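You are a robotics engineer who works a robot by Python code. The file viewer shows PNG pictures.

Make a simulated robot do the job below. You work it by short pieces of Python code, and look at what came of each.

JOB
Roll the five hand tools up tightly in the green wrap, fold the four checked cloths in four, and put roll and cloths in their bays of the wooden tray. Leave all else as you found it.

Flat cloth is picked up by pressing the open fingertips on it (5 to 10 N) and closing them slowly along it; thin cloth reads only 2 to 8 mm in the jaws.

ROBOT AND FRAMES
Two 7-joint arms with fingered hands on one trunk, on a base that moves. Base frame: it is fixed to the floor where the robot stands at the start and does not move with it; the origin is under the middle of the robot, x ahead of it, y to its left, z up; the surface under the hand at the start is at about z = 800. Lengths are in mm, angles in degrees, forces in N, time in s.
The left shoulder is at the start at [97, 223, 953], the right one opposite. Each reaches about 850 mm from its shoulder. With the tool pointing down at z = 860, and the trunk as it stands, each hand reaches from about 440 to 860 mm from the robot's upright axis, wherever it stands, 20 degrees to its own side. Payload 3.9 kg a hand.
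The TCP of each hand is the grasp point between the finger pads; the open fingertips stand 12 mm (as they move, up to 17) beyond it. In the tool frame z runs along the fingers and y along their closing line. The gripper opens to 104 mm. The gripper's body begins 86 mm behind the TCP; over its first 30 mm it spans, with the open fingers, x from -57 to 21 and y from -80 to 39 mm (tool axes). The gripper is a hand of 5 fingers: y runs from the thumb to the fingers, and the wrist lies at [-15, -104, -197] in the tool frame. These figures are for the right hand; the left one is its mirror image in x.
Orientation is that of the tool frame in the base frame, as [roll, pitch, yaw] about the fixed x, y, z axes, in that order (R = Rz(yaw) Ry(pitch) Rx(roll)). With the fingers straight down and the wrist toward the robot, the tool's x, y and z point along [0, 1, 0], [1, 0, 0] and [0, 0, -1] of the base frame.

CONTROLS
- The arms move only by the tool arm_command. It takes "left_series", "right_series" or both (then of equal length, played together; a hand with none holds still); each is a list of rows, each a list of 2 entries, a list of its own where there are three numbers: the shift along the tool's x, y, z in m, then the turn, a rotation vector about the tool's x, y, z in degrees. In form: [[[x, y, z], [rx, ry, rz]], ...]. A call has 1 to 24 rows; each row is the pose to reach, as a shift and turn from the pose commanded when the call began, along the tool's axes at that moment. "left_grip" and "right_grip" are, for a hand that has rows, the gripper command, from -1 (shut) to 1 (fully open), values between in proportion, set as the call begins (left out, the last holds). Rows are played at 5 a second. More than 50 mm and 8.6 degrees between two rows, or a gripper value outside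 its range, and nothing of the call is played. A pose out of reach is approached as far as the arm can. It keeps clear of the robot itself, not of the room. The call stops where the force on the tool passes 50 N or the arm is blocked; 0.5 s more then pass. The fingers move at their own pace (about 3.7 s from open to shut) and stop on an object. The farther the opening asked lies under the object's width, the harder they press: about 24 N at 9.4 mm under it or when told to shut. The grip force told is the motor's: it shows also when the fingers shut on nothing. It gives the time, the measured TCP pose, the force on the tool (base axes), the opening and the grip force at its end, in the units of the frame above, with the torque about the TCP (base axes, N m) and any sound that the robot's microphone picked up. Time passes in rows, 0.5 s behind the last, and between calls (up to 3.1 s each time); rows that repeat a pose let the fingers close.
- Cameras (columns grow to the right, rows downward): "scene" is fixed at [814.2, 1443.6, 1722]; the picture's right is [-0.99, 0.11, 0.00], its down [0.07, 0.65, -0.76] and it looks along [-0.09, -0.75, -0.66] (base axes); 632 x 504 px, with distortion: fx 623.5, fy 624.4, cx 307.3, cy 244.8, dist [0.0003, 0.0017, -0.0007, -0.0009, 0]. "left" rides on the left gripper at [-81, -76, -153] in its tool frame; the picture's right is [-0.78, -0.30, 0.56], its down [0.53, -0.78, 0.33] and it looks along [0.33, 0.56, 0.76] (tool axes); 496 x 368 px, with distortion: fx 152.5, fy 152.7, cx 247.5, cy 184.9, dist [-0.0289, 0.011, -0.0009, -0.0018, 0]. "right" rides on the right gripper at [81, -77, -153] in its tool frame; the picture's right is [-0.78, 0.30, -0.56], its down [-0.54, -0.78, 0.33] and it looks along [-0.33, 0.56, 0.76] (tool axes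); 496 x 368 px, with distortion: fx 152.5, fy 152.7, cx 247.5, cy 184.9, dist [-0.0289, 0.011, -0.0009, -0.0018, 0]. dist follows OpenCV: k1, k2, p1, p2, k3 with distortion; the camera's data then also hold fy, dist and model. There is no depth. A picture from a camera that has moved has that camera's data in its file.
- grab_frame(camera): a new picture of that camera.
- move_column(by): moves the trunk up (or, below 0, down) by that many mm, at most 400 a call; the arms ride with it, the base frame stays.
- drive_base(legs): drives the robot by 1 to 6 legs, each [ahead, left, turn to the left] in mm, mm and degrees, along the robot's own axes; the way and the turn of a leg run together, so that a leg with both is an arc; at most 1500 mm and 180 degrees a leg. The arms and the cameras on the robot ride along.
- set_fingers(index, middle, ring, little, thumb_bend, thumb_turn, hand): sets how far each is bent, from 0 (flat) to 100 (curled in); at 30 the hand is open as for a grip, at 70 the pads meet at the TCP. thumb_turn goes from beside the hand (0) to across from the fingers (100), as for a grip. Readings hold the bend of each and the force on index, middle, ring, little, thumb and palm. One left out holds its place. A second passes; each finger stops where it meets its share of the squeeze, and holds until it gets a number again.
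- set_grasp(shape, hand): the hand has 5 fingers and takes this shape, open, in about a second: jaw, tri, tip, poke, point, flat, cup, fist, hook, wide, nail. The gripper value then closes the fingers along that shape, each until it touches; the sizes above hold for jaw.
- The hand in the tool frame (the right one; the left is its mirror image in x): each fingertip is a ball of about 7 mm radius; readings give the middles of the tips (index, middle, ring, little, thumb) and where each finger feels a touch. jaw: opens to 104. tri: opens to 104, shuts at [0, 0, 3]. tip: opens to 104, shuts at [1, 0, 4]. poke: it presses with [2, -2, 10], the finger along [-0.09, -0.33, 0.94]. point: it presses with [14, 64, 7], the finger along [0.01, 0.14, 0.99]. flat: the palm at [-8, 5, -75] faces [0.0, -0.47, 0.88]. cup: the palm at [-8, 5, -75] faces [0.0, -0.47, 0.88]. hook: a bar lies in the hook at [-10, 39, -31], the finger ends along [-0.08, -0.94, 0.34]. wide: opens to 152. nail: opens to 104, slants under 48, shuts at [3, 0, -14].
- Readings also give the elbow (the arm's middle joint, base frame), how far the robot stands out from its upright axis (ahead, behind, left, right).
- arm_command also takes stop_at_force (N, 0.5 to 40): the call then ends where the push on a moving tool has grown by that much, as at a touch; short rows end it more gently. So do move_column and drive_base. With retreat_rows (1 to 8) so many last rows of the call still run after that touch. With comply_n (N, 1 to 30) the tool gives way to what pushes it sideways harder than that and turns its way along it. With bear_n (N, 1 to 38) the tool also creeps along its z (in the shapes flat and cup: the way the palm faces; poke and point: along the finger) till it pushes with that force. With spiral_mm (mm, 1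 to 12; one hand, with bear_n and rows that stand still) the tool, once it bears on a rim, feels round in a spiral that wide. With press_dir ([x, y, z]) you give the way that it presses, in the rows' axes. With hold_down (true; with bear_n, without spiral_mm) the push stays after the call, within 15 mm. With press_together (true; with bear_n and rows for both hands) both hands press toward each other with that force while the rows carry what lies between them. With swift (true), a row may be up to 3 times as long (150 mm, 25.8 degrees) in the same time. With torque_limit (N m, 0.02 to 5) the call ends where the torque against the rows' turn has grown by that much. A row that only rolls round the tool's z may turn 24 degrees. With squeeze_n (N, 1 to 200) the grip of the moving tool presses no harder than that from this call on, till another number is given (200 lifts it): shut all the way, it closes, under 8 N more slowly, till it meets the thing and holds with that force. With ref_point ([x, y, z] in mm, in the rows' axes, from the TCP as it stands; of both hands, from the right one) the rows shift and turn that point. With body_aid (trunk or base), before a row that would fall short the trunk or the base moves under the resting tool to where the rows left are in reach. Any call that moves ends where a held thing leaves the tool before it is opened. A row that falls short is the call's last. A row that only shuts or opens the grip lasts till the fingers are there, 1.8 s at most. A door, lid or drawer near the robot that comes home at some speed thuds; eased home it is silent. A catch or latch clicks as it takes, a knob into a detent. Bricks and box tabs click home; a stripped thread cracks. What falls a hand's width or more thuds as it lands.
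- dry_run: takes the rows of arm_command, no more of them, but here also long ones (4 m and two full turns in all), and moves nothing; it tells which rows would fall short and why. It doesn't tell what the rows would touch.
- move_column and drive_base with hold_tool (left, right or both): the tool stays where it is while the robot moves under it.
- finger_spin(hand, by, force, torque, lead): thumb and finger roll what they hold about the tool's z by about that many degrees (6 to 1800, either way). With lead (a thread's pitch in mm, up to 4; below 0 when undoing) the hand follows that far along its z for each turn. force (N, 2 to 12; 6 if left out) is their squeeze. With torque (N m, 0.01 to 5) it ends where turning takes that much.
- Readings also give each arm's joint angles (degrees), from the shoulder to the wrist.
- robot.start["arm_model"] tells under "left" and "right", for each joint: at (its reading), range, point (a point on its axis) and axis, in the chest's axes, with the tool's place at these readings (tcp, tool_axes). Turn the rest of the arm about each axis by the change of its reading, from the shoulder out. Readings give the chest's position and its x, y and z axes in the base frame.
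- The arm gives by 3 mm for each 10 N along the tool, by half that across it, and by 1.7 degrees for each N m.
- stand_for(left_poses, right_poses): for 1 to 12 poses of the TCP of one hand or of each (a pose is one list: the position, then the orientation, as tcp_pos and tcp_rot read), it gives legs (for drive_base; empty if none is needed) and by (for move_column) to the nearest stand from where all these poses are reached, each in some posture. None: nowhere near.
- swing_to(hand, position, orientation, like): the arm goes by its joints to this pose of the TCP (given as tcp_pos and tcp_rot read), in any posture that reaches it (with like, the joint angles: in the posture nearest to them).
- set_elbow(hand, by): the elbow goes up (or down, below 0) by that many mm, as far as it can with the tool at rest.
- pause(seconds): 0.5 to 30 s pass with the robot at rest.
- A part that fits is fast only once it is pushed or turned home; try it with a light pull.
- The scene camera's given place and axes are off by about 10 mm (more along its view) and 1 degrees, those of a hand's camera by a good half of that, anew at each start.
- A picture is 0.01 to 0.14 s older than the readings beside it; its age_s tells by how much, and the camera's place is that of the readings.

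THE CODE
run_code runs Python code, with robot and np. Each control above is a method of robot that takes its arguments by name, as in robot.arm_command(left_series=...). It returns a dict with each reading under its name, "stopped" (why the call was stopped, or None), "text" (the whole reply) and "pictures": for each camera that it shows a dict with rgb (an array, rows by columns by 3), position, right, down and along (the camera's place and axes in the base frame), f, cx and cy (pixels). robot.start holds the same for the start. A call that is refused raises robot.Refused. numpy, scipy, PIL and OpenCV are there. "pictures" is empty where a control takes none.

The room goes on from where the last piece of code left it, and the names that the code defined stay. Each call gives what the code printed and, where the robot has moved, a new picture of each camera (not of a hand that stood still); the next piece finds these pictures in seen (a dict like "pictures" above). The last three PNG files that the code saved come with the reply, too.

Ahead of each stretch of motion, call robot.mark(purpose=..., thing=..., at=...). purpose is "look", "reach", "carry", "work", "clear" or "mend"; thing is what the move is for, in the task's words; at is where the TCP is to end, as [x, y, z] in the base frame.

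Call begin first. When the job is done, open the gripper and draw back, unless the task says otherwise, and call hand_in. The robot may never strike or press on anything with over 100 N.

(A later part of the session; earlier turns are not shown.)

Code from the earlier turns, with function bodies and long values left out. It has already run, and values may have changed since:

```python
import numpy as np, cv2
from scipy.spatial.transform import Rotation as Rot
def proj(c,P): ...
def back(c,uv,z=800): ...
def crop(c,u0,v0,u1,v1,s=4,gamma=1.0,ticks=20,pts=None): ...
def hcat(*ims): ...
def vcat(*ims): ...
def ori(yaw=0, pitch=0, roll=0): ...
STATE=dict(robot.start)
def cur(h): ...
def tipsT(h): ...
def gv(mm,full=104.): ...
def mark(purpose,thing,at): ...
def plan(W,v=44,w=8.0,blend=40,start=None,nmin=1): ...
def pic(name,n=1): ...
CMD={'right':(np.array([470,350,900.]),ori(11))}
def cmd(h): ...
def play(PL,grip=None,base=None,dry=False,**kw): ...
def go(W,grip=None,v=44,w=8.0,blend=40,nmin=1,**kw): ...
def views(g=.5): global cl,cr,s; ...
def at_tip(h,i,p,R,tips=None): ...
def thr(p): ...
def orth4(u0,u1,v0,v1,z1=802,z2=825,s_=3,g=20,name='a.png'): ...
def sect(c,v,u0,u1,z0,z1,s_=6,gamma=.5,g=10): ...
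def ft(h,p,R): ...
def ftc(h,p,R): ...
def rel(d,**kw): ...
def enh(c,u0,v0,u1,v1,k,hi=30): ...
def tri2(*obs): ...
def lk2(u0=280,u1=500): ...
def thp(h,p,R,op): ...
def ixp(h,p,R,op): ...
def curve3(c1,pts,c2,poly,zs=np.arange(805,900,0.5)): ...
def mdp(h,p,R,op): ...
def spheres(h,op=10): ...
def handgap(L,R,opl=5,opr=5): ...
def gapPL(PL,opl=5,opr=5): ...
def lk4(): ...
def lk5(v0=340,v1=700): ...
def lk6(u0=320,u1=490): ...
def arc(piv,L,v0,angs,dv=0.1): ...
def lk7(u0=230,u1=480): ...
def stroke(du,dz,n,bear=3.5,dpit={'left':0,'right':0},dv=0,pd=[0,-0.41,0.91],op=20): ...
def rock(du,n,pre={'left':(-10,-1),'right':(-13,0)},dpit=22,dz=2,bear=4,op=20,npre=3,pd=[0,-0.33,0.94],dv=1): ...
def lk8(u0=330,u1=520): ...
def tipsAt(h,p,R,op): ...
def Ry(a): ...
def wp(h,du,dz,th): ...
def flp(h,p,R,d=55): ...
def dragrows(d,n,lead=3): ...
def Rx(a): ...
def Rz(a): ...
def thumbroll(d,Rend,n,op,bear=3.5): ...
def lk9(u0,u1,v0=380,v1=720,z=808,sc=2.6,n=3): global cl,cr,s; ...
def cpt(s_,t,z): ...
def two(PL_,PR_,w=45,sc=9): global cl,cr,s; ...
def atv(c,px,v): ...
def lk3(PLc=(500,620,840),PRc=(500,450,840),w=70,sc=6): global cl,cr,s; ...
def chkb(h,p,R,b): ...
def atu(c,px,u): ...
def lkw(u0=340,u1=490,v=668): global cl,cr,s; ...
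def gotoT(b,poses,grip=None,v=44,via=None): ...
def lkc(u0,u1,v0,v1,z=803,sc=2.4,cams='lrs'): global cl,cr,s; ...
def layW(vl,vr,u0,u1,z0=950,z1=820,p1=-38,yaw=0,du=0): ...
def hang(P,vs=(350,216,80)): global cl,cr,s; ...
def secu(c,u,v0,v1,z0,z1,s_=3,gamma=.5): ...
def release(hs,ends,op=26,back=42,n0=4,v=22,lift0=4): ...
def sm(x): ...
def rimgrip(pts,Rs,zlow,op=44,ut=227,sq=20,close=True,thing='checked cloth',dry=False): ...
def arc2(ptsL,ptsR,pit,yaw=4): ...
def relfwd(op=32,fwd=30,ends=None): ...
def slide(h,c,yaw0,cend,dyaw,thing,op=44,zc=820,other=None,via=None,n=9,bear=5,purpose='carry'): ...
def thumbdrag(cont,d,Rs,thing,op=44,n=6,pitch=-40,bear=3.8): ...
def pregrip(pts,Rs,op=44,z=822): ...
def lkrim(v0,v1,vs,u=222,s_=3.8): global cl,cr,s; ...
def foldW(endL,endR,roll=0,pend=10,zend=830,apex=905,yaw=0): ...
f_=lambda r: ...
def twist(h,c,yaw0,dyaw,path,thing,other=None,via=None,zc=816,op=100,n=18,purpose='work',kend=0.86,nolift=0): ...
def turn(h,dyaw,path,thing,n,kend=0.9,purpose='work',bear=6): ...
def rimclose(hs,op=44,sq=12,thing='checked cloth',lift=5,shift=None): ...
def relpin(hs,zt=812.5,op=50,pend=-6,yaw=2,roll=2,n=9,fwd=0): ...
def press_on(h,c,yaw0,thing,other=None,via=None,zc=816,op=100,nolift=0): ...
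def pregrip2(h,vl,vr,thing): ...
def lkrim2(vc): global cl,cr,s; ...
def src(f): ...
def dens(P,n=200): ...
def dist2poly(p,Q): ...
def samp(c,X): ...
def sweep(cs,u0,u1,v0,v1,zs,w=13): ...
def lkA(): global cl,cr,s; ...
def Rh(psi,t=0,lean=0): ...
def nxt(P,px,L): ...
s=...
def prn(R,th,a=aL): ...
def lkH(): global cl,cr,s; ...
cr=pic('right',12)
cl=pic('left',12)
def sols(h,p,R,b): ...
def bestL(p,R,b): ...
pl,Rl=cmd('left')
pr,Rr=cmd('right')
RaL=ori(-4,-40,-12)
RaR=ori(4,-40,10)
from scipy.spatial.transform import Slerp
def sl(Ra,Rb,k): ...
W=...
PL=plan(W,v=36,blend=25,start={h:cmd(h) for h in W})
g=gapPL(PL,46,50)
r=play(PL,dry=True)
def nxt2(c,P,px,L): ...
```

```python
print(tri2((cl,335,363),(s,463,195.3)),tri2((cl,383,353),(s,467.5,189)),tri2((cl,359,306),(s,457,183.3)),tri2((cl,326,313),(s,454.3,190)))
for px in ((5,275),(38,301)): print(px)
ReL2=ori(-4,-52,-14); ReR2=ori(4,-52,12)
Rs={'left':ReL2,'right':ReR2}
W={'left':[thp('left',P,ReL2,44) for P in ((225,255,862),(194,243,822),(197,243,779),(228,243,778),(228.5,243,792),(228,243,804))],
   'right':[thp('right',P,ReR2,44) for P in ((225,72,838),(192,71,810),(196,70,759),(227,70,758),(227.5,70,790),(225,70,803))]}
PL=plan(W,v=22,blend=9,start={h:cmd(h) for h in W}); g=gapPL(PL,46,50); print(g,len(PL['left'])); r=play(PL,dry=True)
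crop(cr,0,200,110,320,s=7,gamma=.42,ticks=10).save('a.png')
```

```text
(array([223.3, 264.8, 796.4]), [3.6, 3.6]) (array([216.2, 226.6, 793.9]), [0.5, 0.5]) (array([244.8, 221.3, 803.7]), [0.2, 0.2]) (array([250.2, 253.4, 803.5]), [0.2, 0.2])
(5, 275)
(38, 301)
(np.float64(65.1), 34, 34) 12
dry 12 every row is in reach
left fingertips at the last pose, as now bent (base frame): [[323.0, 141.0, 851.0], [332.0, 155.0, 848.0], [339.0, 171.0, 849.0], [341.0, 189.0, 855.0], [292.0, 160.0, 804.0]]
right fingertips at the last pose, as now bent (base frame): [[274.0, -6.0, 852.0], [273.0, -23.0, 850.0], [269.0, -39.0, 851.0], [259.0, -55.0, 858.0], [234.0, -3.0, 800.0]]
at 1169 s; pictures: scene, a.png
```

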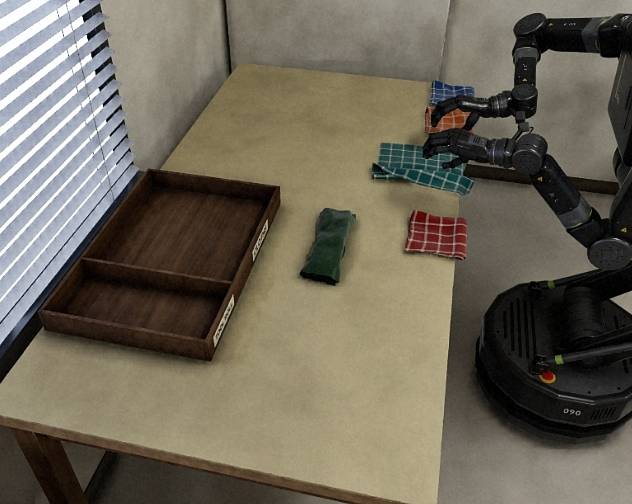

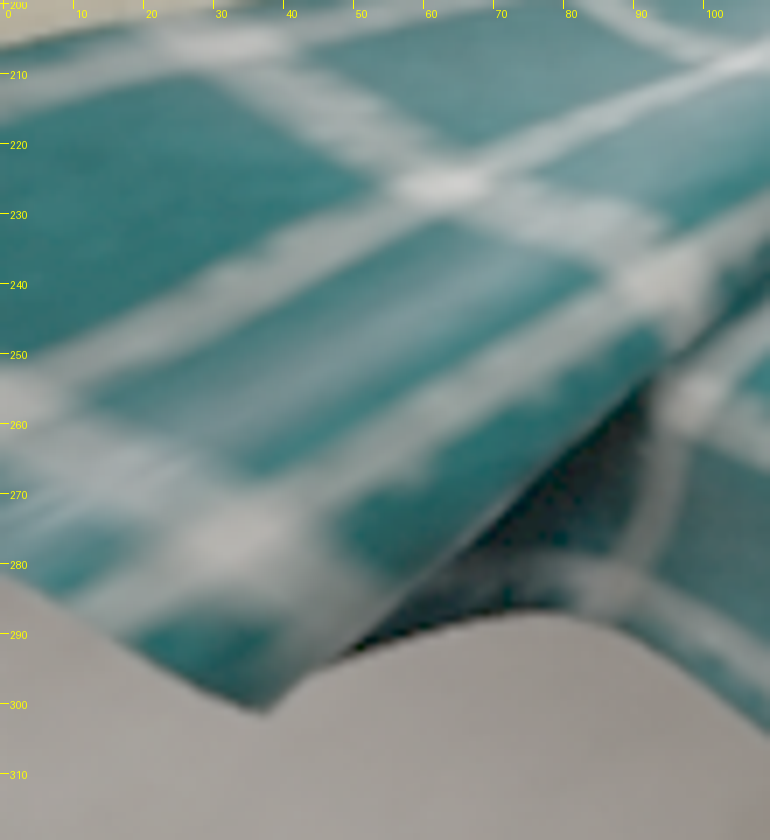

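```python
W={'left':[thp('left',P,ReL2,44) for P in ((225,256,862),(194,246,822),(197,245,777),(227,245,776))],
   'right':[thp('right',P,ReR2,62) for P in ((225,72,838),(192,71,810),(196,70,760),(226,70,759.5))]}
PL=plan(W,v=22,blend=9,start={h:cmd(h) for h in W}); g=gapPL(PL,46,62); print(g,len(PL['left'])); r=play(PL,dry=True)
if 'every row is in reach' in r['text'] and g[0]>15:
    mark('reach','near edge of the teal checked cloth',PL['left'][-1][0]); play(PL,grip={'right':gv(62),'left':gv(44)})
    print(tipsT('right'))
    P2={'left':[thp('left',(227.5,245,z),ReL2,44) for z in (781,788,796,802,804)],'right':[thp('right',(u,70,z),ReR2,o) for u,z,o in ((227,767,58),(227,778,53),(227,789,48),(226,798,44),(225,803,44))]}
    play(P2,grip={'right':gv(44)}); print(tipsT('left')[[0,4]],tipsT('right')[[0,4]])
    two(tipsT('left')[4],tipsT('right')[4],w=45,sc=7)
```

```text
(np.float64(67.2), 34, 34) 11
dry 11 every row is in reach
left fingertips at the last pose, as now bent (base frame): [[322.0, 143.0, 823.0], [332.0, 157.0, 820.0], [339.0, 173.0, 821.0], [341.0, 191.0, 827.0], [291.0, 162.0, 776.0]]
right fingertips at the last pose, as now bent (base frame): [[281.0, -8.0, 815.0], [279.0, -25.0, 813.0], [275.0, -41.0, 814.0], [266.0, -56.0, 821.0], [241.0, -4.0, 764.0]]
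left T [242.6 244.2 802.2] ypr [ -4.1 -52.  -13.7] F [-0.4 -0.4  0.9] gap 43.8 gf 0.0 ff [0.1, 0.0, 0.0, 0.0, 0.0, 0.0] q [-16.   5. -15. 121.  -4.  -9.  12.]
right T [247.9  70.9 792. ] ypr [  3.9 -52.2  12.1] F [-1.6 -0.1 -2.4] gap 60.9 gf 0.0 ff [0.0, 0.1, 0.1, 0.0, 0.1, 0.0] q [  58.   41. -114.  118.  -55.  -82.  120.]
[[272.1  79.2 819.3]
 [275.9  62.9 818.2]
 [277.4  46.6 818.2]
 [274.1  28.  826.5]
 [226.4  70.2 759. ]]
left T [243.1 244.5 829.2] ypr [ -4.1 -52.  -13.7] F [-0.1 -0.6  0.9] gap 43.8 gf 0.0 ff [0.0, 0.0, 0.1, 0.0, 0.0, 0.0] q [-16.   6. -15. 125.  -4. -14.  12.]
right T [241.   70.3 828.5] ypr [  3.9 -52.2  12.1] F [-1.5  0.  -2.8] gap 43.8 gf 0.0 ff [0.0, 0.0, 0.0, 0.1, 0.0, 0.1] q [  61.   44. -113.  125.  -52.  -83.  116.]
[[263.  236.9 849.8]
 [227.6 245.  803.7]] [[260.   77.7 849.5]
 [224.8  70.1 803. ]]
at 1174 s; pictures: scene, right, left, b.png
```

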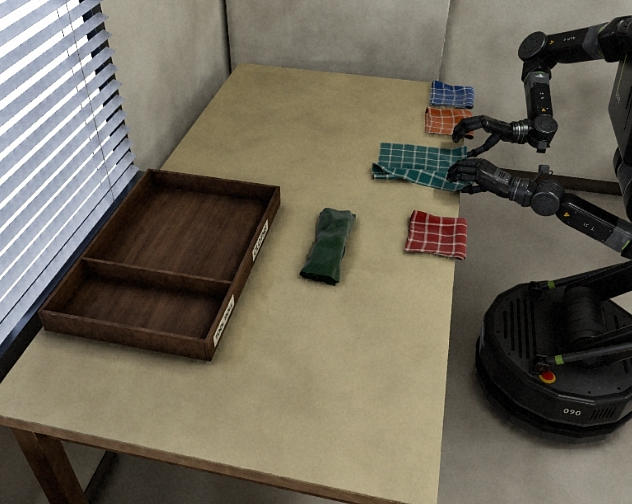

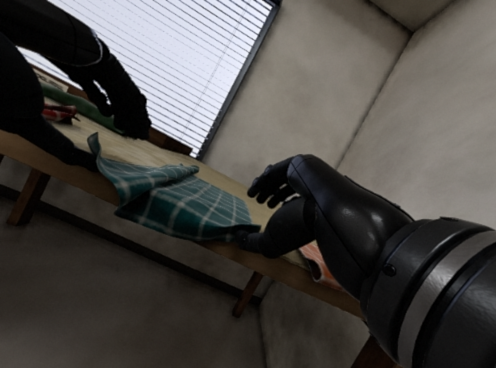

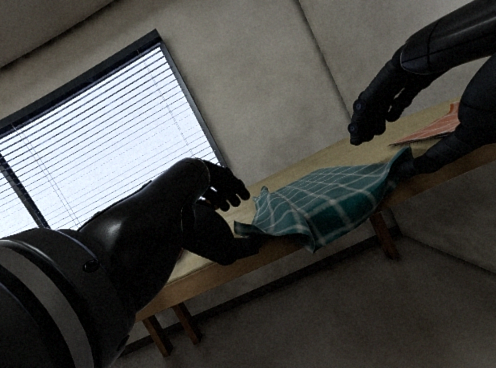

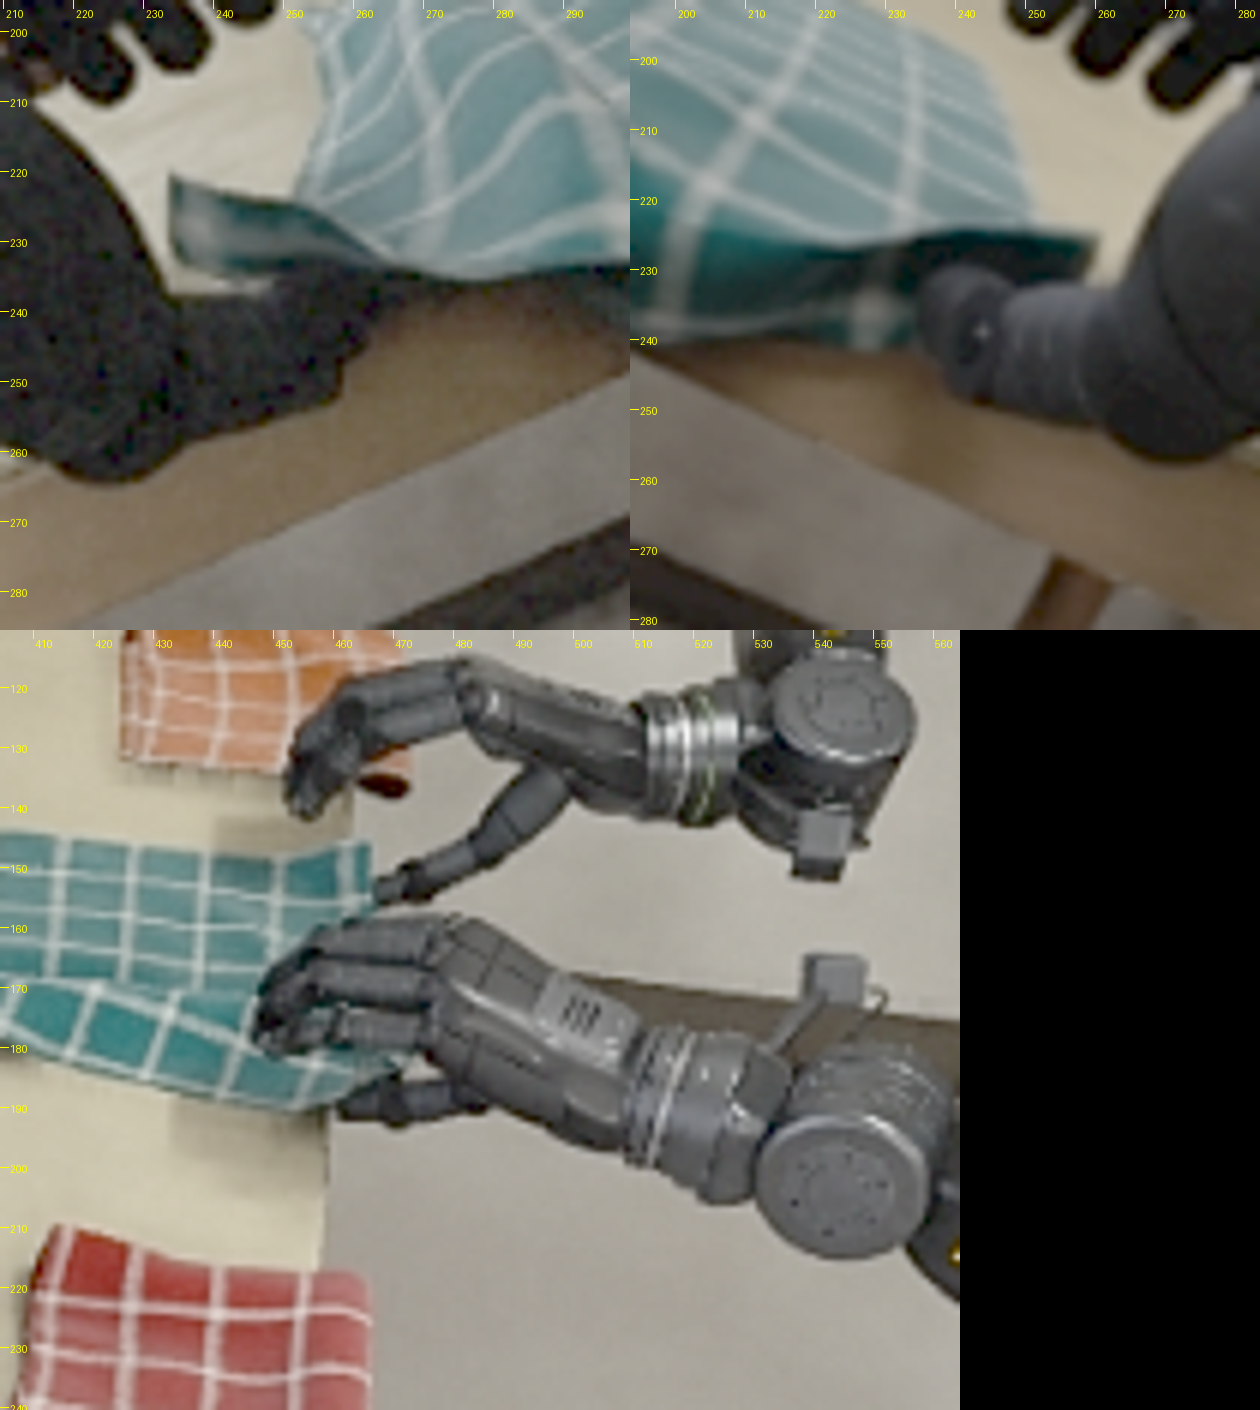

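```python
cl=pic('left',16); cr=pic('right',16)
hcat(crop(cl,350,120,450,220,s=8,gamma=.3,ticks=10),crop(cr,185,195,275,275,s=9,gamma=.3,ticks=10)).save('a.png')
hcat(crop(cr,60,115,170,225,s=7,gamma=.35,ticks=10)).save('b.png')
```

```text
at 1174 s; pictures: a.png, b.png
```

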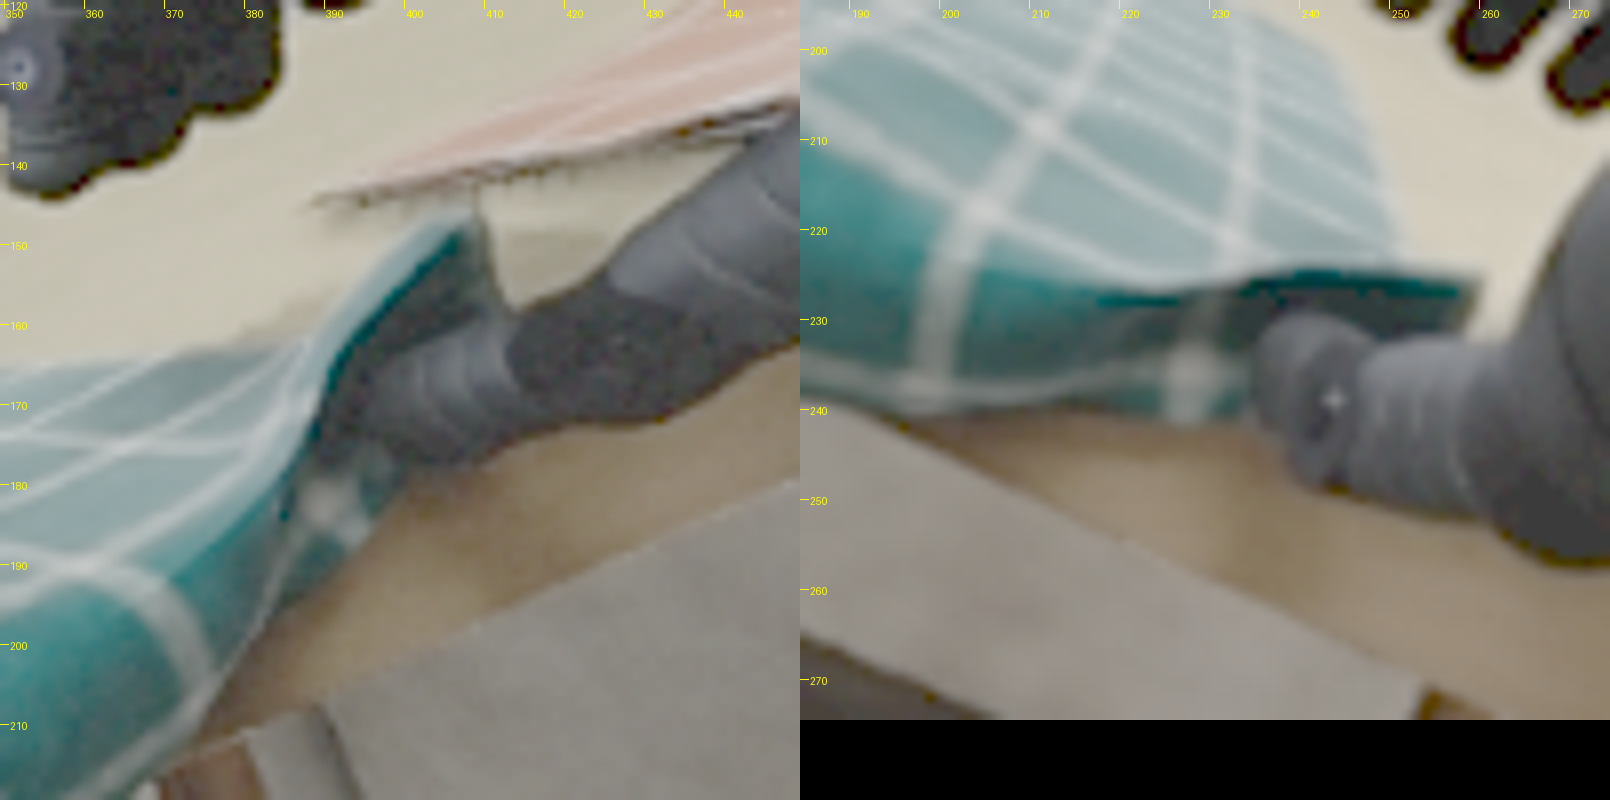

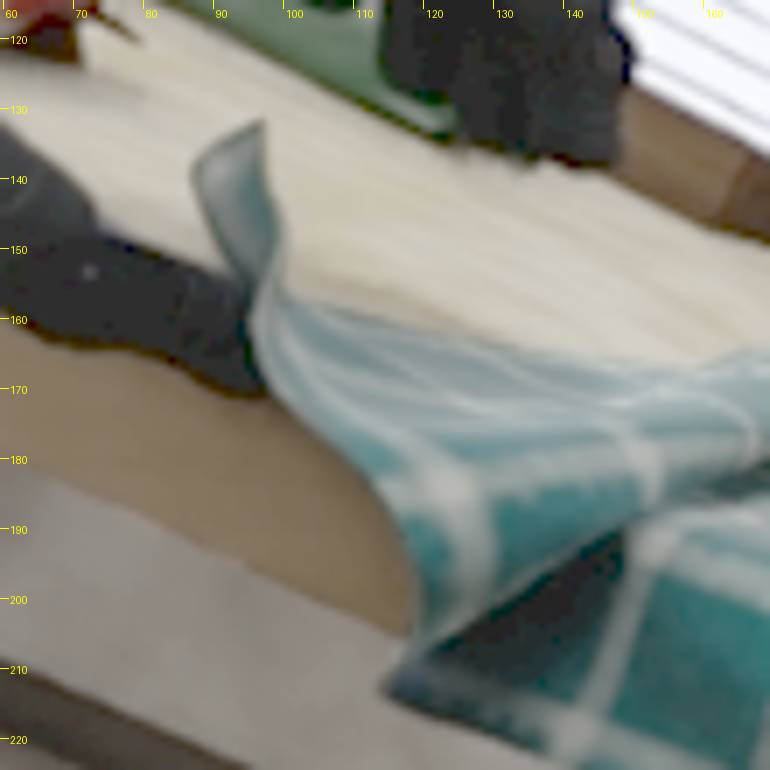

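```python
print(tri2((cl,233.5,220.5),(cr,97,132)),tri2((cl,234,232),(cr,87,138)),tri2((cl,237,231),(cr,89.5,139)))
print(proj(cr,np.array([[227.6,245,803.7]])),proj(cl,np.array([[227.6,245,803.7]])))
crop(cl,220,195,320,260,s=13,gamma=.33,ticks=10).save('a.png')
print(tri2((cl,390,183),(cr,228,236)),tri2((cl,409,146),(cr,260,225)),tri2((cl,394,188),(cr,227,242)))
```

```text
(array([234.7, 258.1, 834.1]), [0.0, 0.0]) (array([232.6, 263.1, 823.2]), [0.8, 0.8]) (array([230.8, 258.9, 823.6]), [1.1, 1.1])
[[ 91.2 162.9]] [[255.7 241.4]]
(array([239.5,  80.2, 792.4]), [0.2, 0.2]) (array([231.1,  54.4, 824.1]), [0.2, 0.2]) (array([240.3,  77.7, 784.6]), [0.2, 0.2])
at 1174 s; pictures: a.png
```

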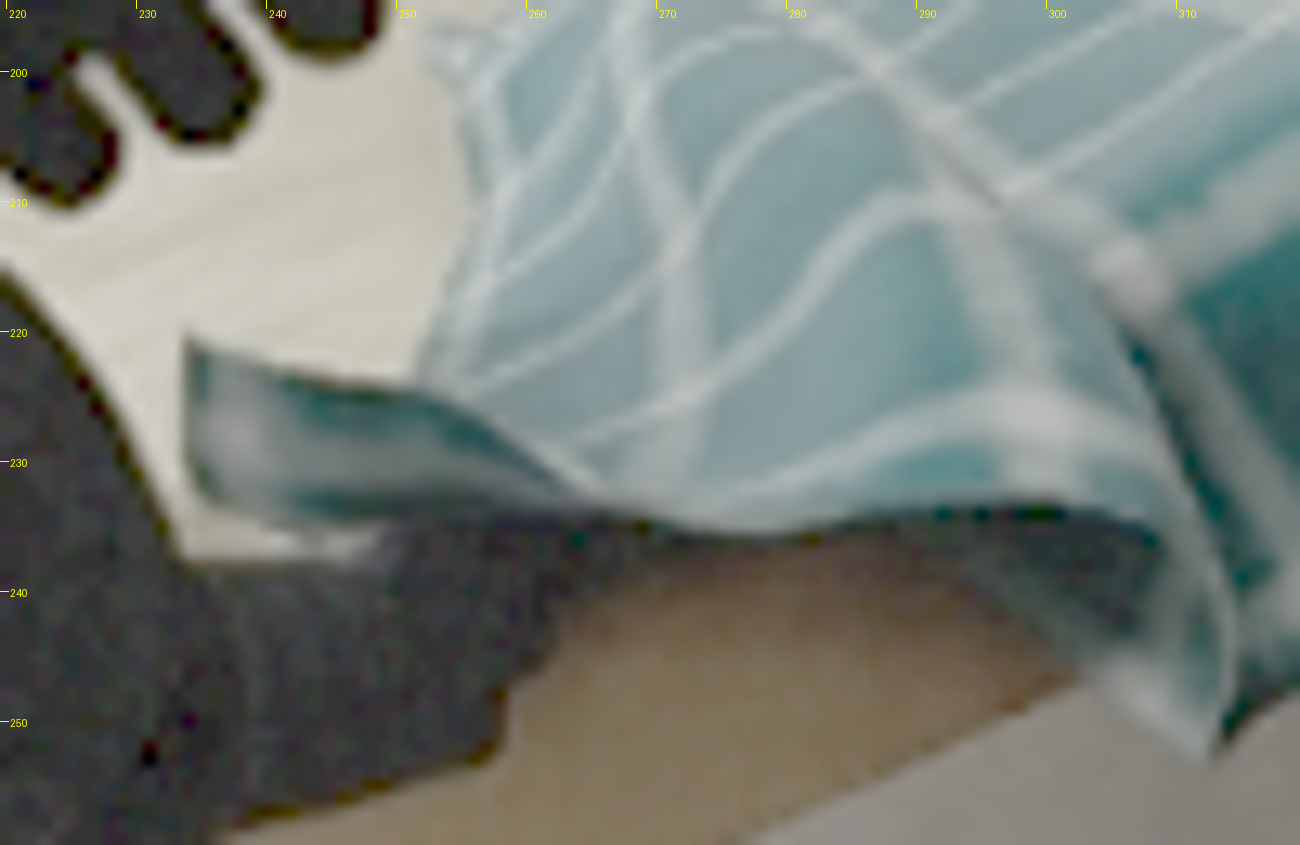

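```python
p,R=cmd('left'); n=8
PL={'left':[(p-R[:,1]*(44/2-.5)*min(1,(i+1)/(n-1))+np.array([1,0,6.])*min(1,(i+1)/3),R) for i in range(n+1)]}
PL['right']=[thp('right',(u,70,z),ReR2,o) for u,z,o in ((225,799,47),(225,792,53),(224,785,59),(219,779,65),(210,774,70),(201,768,72),(195,761,72),(194,754,72),(194,751,72))]
mark('mend','near edge of the teal checked cloth',PL['right'][-1][0]); play(PL,grip={'left':-1,'right':gv(72)},squeeze_n=12)
print(tipsT('left')[[0,4]],tipsT('right'))
cl=pic('left',12); cr=pic('right',12)
vcat(hcat(crop(cl,340,130,470,260,s=6,gamma=.33,ticks=10),crop(cr,160,150,280,280,s=6,gamma=.33,ticks=10)),hcat(crop(cl,220,180,320,260,s=6,gamma=.33,ticks=10),crop(cr,40,60,170,170,s=4.4,gamma=.33,ticks=10))).save('a.png')
```

```text
left T [231.3 244.7 818. ] ypr [ -4.1 -52.  -13.7] F [-0.2 -0.5  1.1] gap 0.0 gf 0.1 ff [0.1, 0.1, 0.0, 0.0, 0.0, 0.1] q [-18.   6. -15. 125.  -5. -12.  12.]
right T [219.2  70.8 786.7] ypr [  3.9 -52.2  12.1] F [-1.9  0.  -2.6] gap 72.4 gf 0.0 ff [0.1, 0.1, 0.0, 0.0, 0.0, 0.1] q [  55.   41. -116.  120.  -58.  -85.  119.]
[[229.2 238.5 815.5]
 [222.8 244.5 802.2]] [[247.6  79.4 818.4]
 [251.   63.6 816.2]
 [252.4  46.4 817.5]
 [246.5  28.3 824.5]
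 [194.7  69.5 750.5]]
at 1176 s; pictures: scene, right, left, a.png
```

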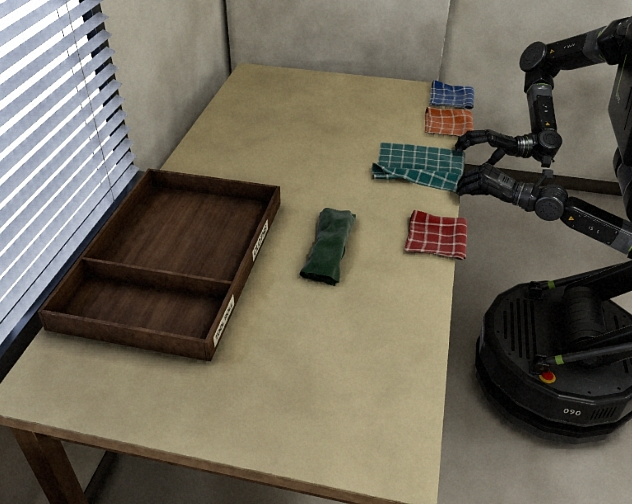

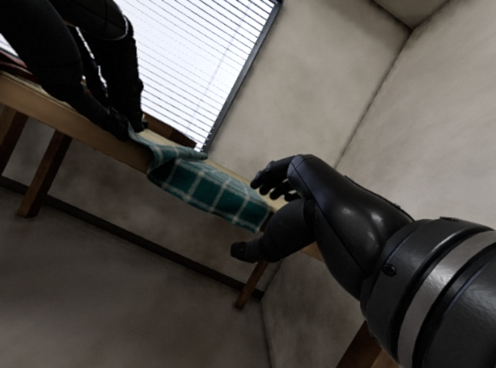

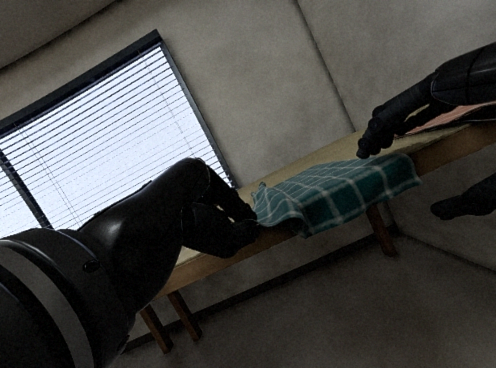

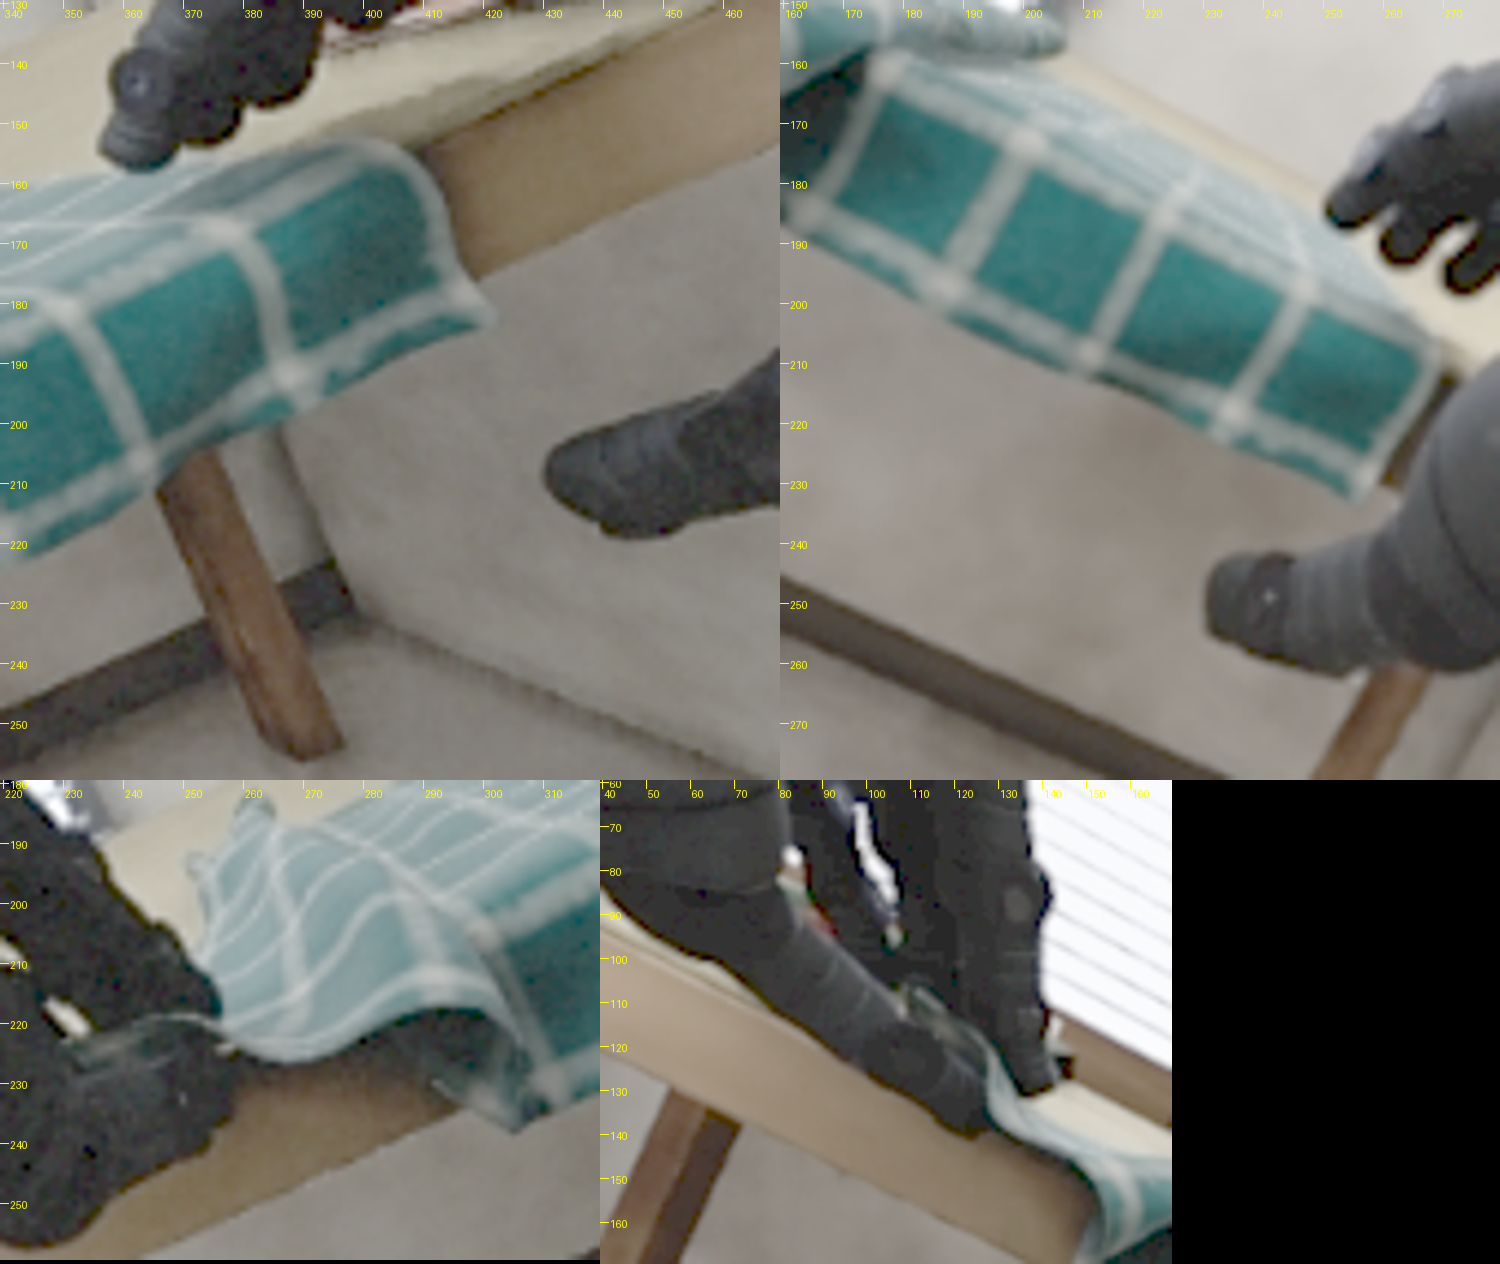

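```python
print(tri2((cl,421.5,183),(cr,256,232.5)),tri2((cl,390.5,198.5),(cr,232,222)),tri2((cl,388,193),(cr,234.5,218)),tri2((cl,363,207),(cr,211,209)),tri2((cl,376,167),(cr,246,197)))
```

```text
(array([227.4,  49.4, 766.1]), [0.4, 0.4]) (array([232.6,  82.9, 762.6]), [0.7, 0.7]) (array([233.8,  82.2, 768.8]), [0.3, 0.3]) (array([234.6, 114.7, 765.7]), [0.0, 0.0]) (array([236.9,  81.2, 801.1]), [0.9, 0.9])
at 1176 s; pictures: none, as the robot has not moved
```

```python
p,R=cmd('right')
mark('work','teal checked cloth',p+[18,6,-7])
go({'right':[(p+[2,6,-3],R),(p+[2,6,-7.5],R)]},v=5,blend=2,stop_at_force=2.5)
CMD.pop('right',None); p,R=cur('right'); print(tipsT('right'))
d=R.T@np.array([0,0,-1.])
play({'right':[(p+[x,0,0],R) for x in (0,0,3,8,13,16)]},bear_n=3,press_dir=d.tolist()); CMD.pop('right',None); print(tipsT('right'))
cl=pic('left',12); cr=pic('right',12)
hcat(crop(cl,340,120,470,250,s=6,gamma=.33,ticks=10),crop(cr,170,150,290,280,s=6,gamma=.33,ticks=10)).save('a.png')
```

```text
right T [221.3  77.2 779.5] ypr [  3.9 -52.2  12.1] F [-1.6  0.  -2.6] gap 72.4 gf 0.0 ff [0.1, 0.0, 0.1, 0.0, 0.0, 0.1] q [  54.   40. -115.  119.  -58.  -85.  120.]
[[249.7  85.8 811.2]
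 [253.1  70.  809. ]
 [254.5  52.8 810.3]
 [248.6  34.7 817.3]
 [196.9  75.9 743.3]]
right T [236.2  77.5 775.6] ypr [  3.9 -52.9  12. ] F [-3.  -0.4  4. ] gap 73.5 gf 0.0 ff [0.1, 0.0, 0.0, 0.1, 0.0, 0.0] q [  55.   39. -114.  116.  -58.  -83.  121.]
[[264.2  86.1 807.7]
 [267.9  69.6 806.7]
 [269.   53.1 806.9]
 [263.   35.  813.7]
 [212.2  76.3 739.1]]
at 1179 s; pictures: scene, right, a.png
```

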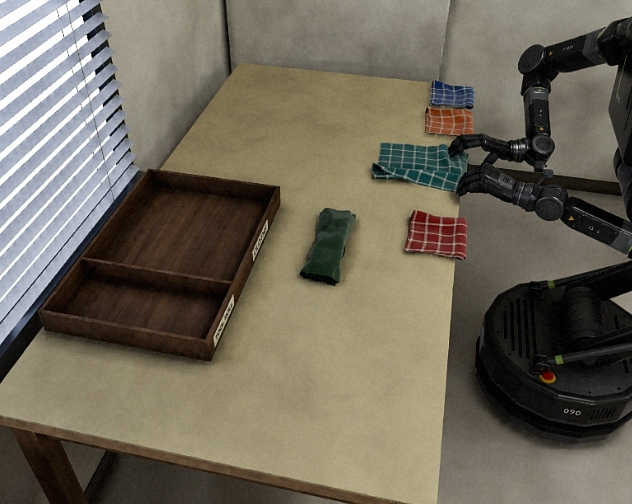

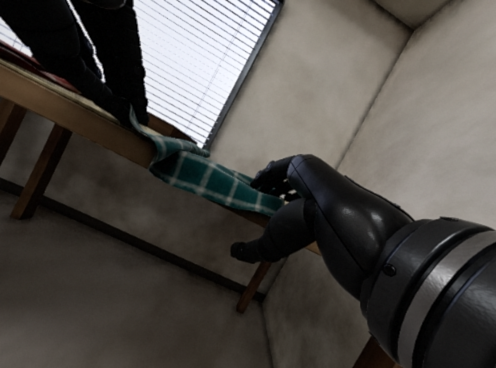

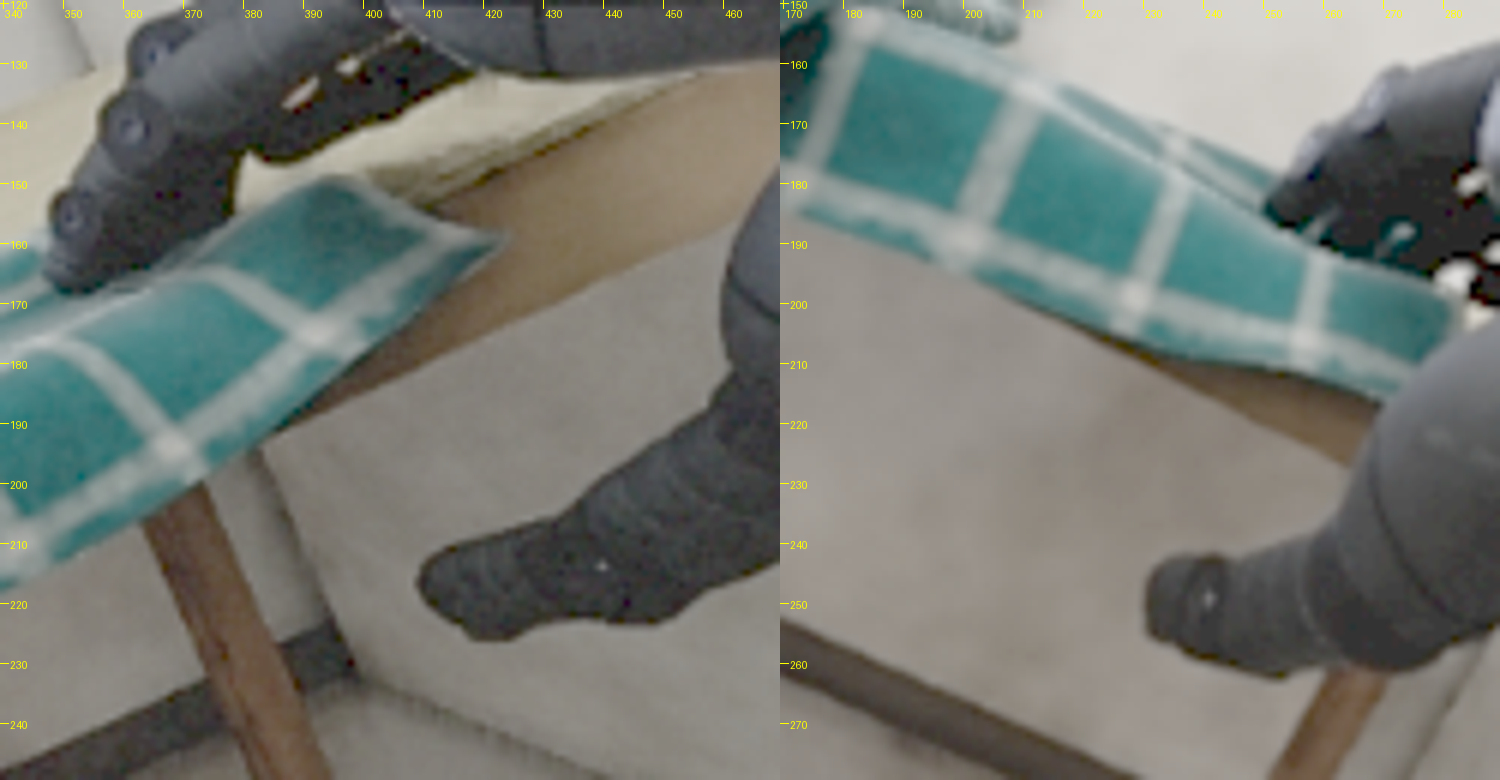

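```python
print(tri2((cl,398,180),(cr,256,211)),tri2((cl,392.5,175.5),(cr,257.5,206)))
p,R=cur('right'); R=ReR2; p=p+[0,0,2.5]
rows=[(p+R[:,1]*(73.5-o)/2,R) for o in (69,63,57,52,50)]
t=rows[-1][0]+R@np.array([0,-32,2.]); print(t)
rows+=[thp('right',P,R,50) for P in ((228,75,768),(228.5,74,779),(228,74,790),(227.5,74,799),(227.5,74,802))]
mark('reach','near edge of the teal checked cloth',rows[-1][0]); play({'right':rows},grip={'right':gv(50)}); print(tipsT('right')[[0,4]]); print(STATE['left_grip_force'] if 'left_grip_force' in STATE else [k for k in STATE if 'left' in k])
cl=pic('left',12); cr=pic('right',12); s=pic('scene',8)
hcat(crop(cl,350,120,450,220,s=6,gamma=.3,ticks=10),crop(cr,185,195,285,275,s=6,gamma=.3,ticks=10),crop(s,435,130,495,200,s=8,gamma=.45,ticks=10)).save('a.png')
```

```text
(array([222.5,  74.8, 783.9]), [0.9, 0.9]) (array([226.6,  75. , 789.3]), [0.8, 0.8])
[225.3  77.1 760.9]
right T [246.9  73.6 826.3] ypr [  4.3 -51.3  11.7] F [-2.1  0.3 -2.9] gap 51.1 gf 0.0 ff [0.0, 0.0, 0.1, 0.1, 0.5, 0.0] q [  60.   43. -111.  125.  -50.  -82.  115.]
[[268.9  82.  849.4]
 [227.7  72.8 797.3]]
12.4
at 1182 s; pictures: scene, right, a.png
```

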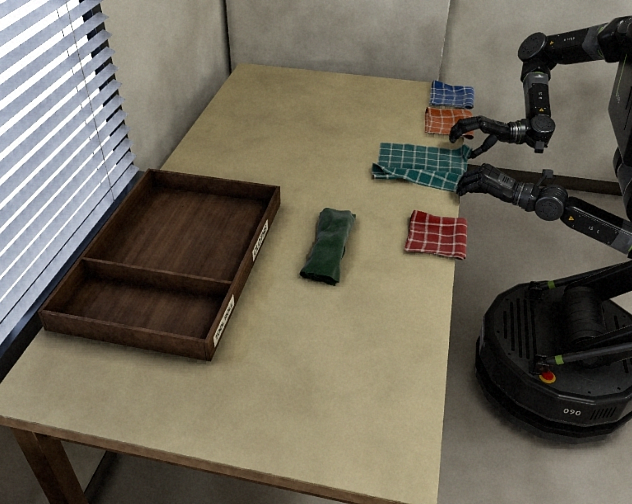

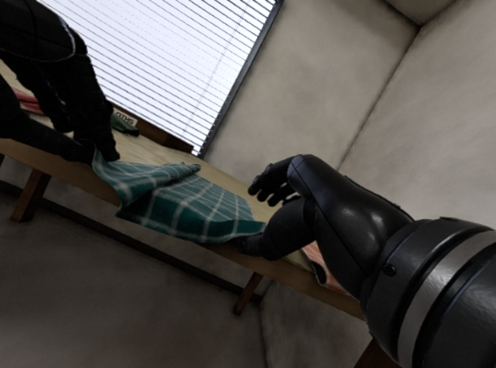

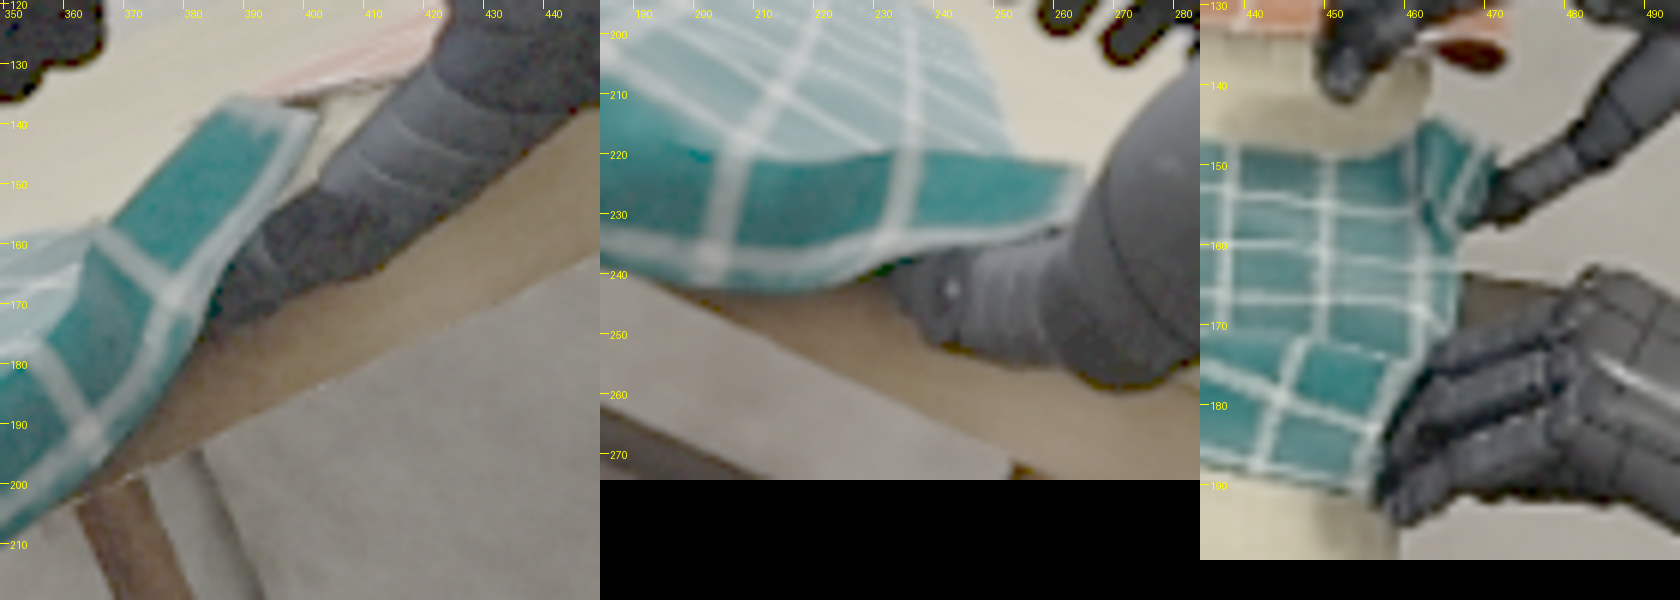

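```python
print(tri2((cl,377,169),(cr,233,233)),tri2((cl,365,159),(cr,235.5,219.5)),tri2((cl,399,140),(cr,260.5,231)),tri2((cl,386,136),(cr,264,222.5)),tri2((cl,363,192),(cr,203,237)))
cl=pic('left',24); cr=pic('right',24)
hcat(crop(cl,360,130,415,185,s=14,gamma=.28,ticks=5),crop(cr,215,210,270,260,s=14,gamma=.28,ticks=5)).save('a.png')
print(proj(cl,tipsT('right')[4][None]),proj(cr,tipsT('right')[4][None]))
```

```text
(array([236.7,  81.1, 799.5]), [0.1, 0.1]) (array([241.6,  85.5, 814.5]), [0.8, 0.8]) (array([222.1,  58.7, 821.7]), [0.7, 0.7]) (array([238.7,  54.8, 828.1]), [1.4, 1.4]) (array([231. , 109.6, 783.3]), [0.7, 0.7])
[[391.  167.2]] [[238.3 241.5]]
at 1182 s; pictures: a.png
```

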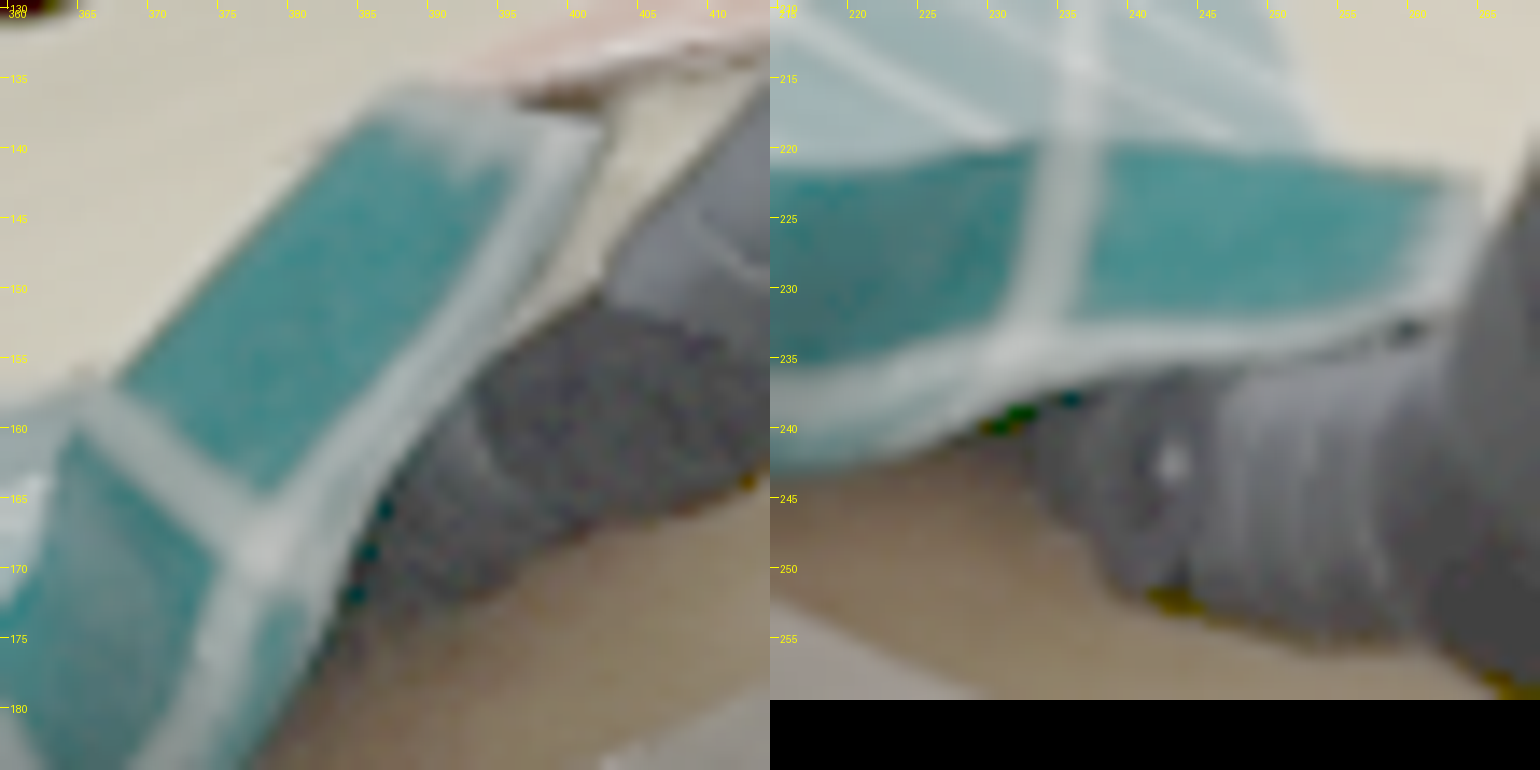

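```python
rows=[thp('right',P,ReR2,50) for P in ((225,73,802),(222,71,804),(219,69,806),(218,68,807))]
mark('reach','near edge of the teal checked cloth',rows[-1][0]); play({'right':rows}); print(tipsT('right')[[0,4]])
cl=pic('left',16); cr=pic('right',16); s=pic('scene',8)
hcat(crop(cl,360,120,430,190,s=9,gamma=.28,ticks=10),crop(cr,205,200,275,260,s=9,gamma=.28,ticks=10),crop(s,445,135,490,185,s=8,gamma=.45,ticks=10)).save('a.png')
print(proj(cl,tipsT('right')[4][None]),proj(cr,tipsT('right')[4][None]))
```

```text
right T [237.7  67.8 831.4] ypr [  4.3 -51.3  11.7] F [-1.6 -0.1 -2.4] gap 50.0 gf 0.1 ff [0.0, 0.1, 0.1, 0.1, 0.0, 0.0] q [  60.   45. -112.  127.  -51.  -82.  114.]
[[259.7  76.1 854.5]
 [220.   66.9 803.8]]
[[400.4 159. ]] [[239.  239.9]]
at 1183 s; pictures: scene, right, a.png
```

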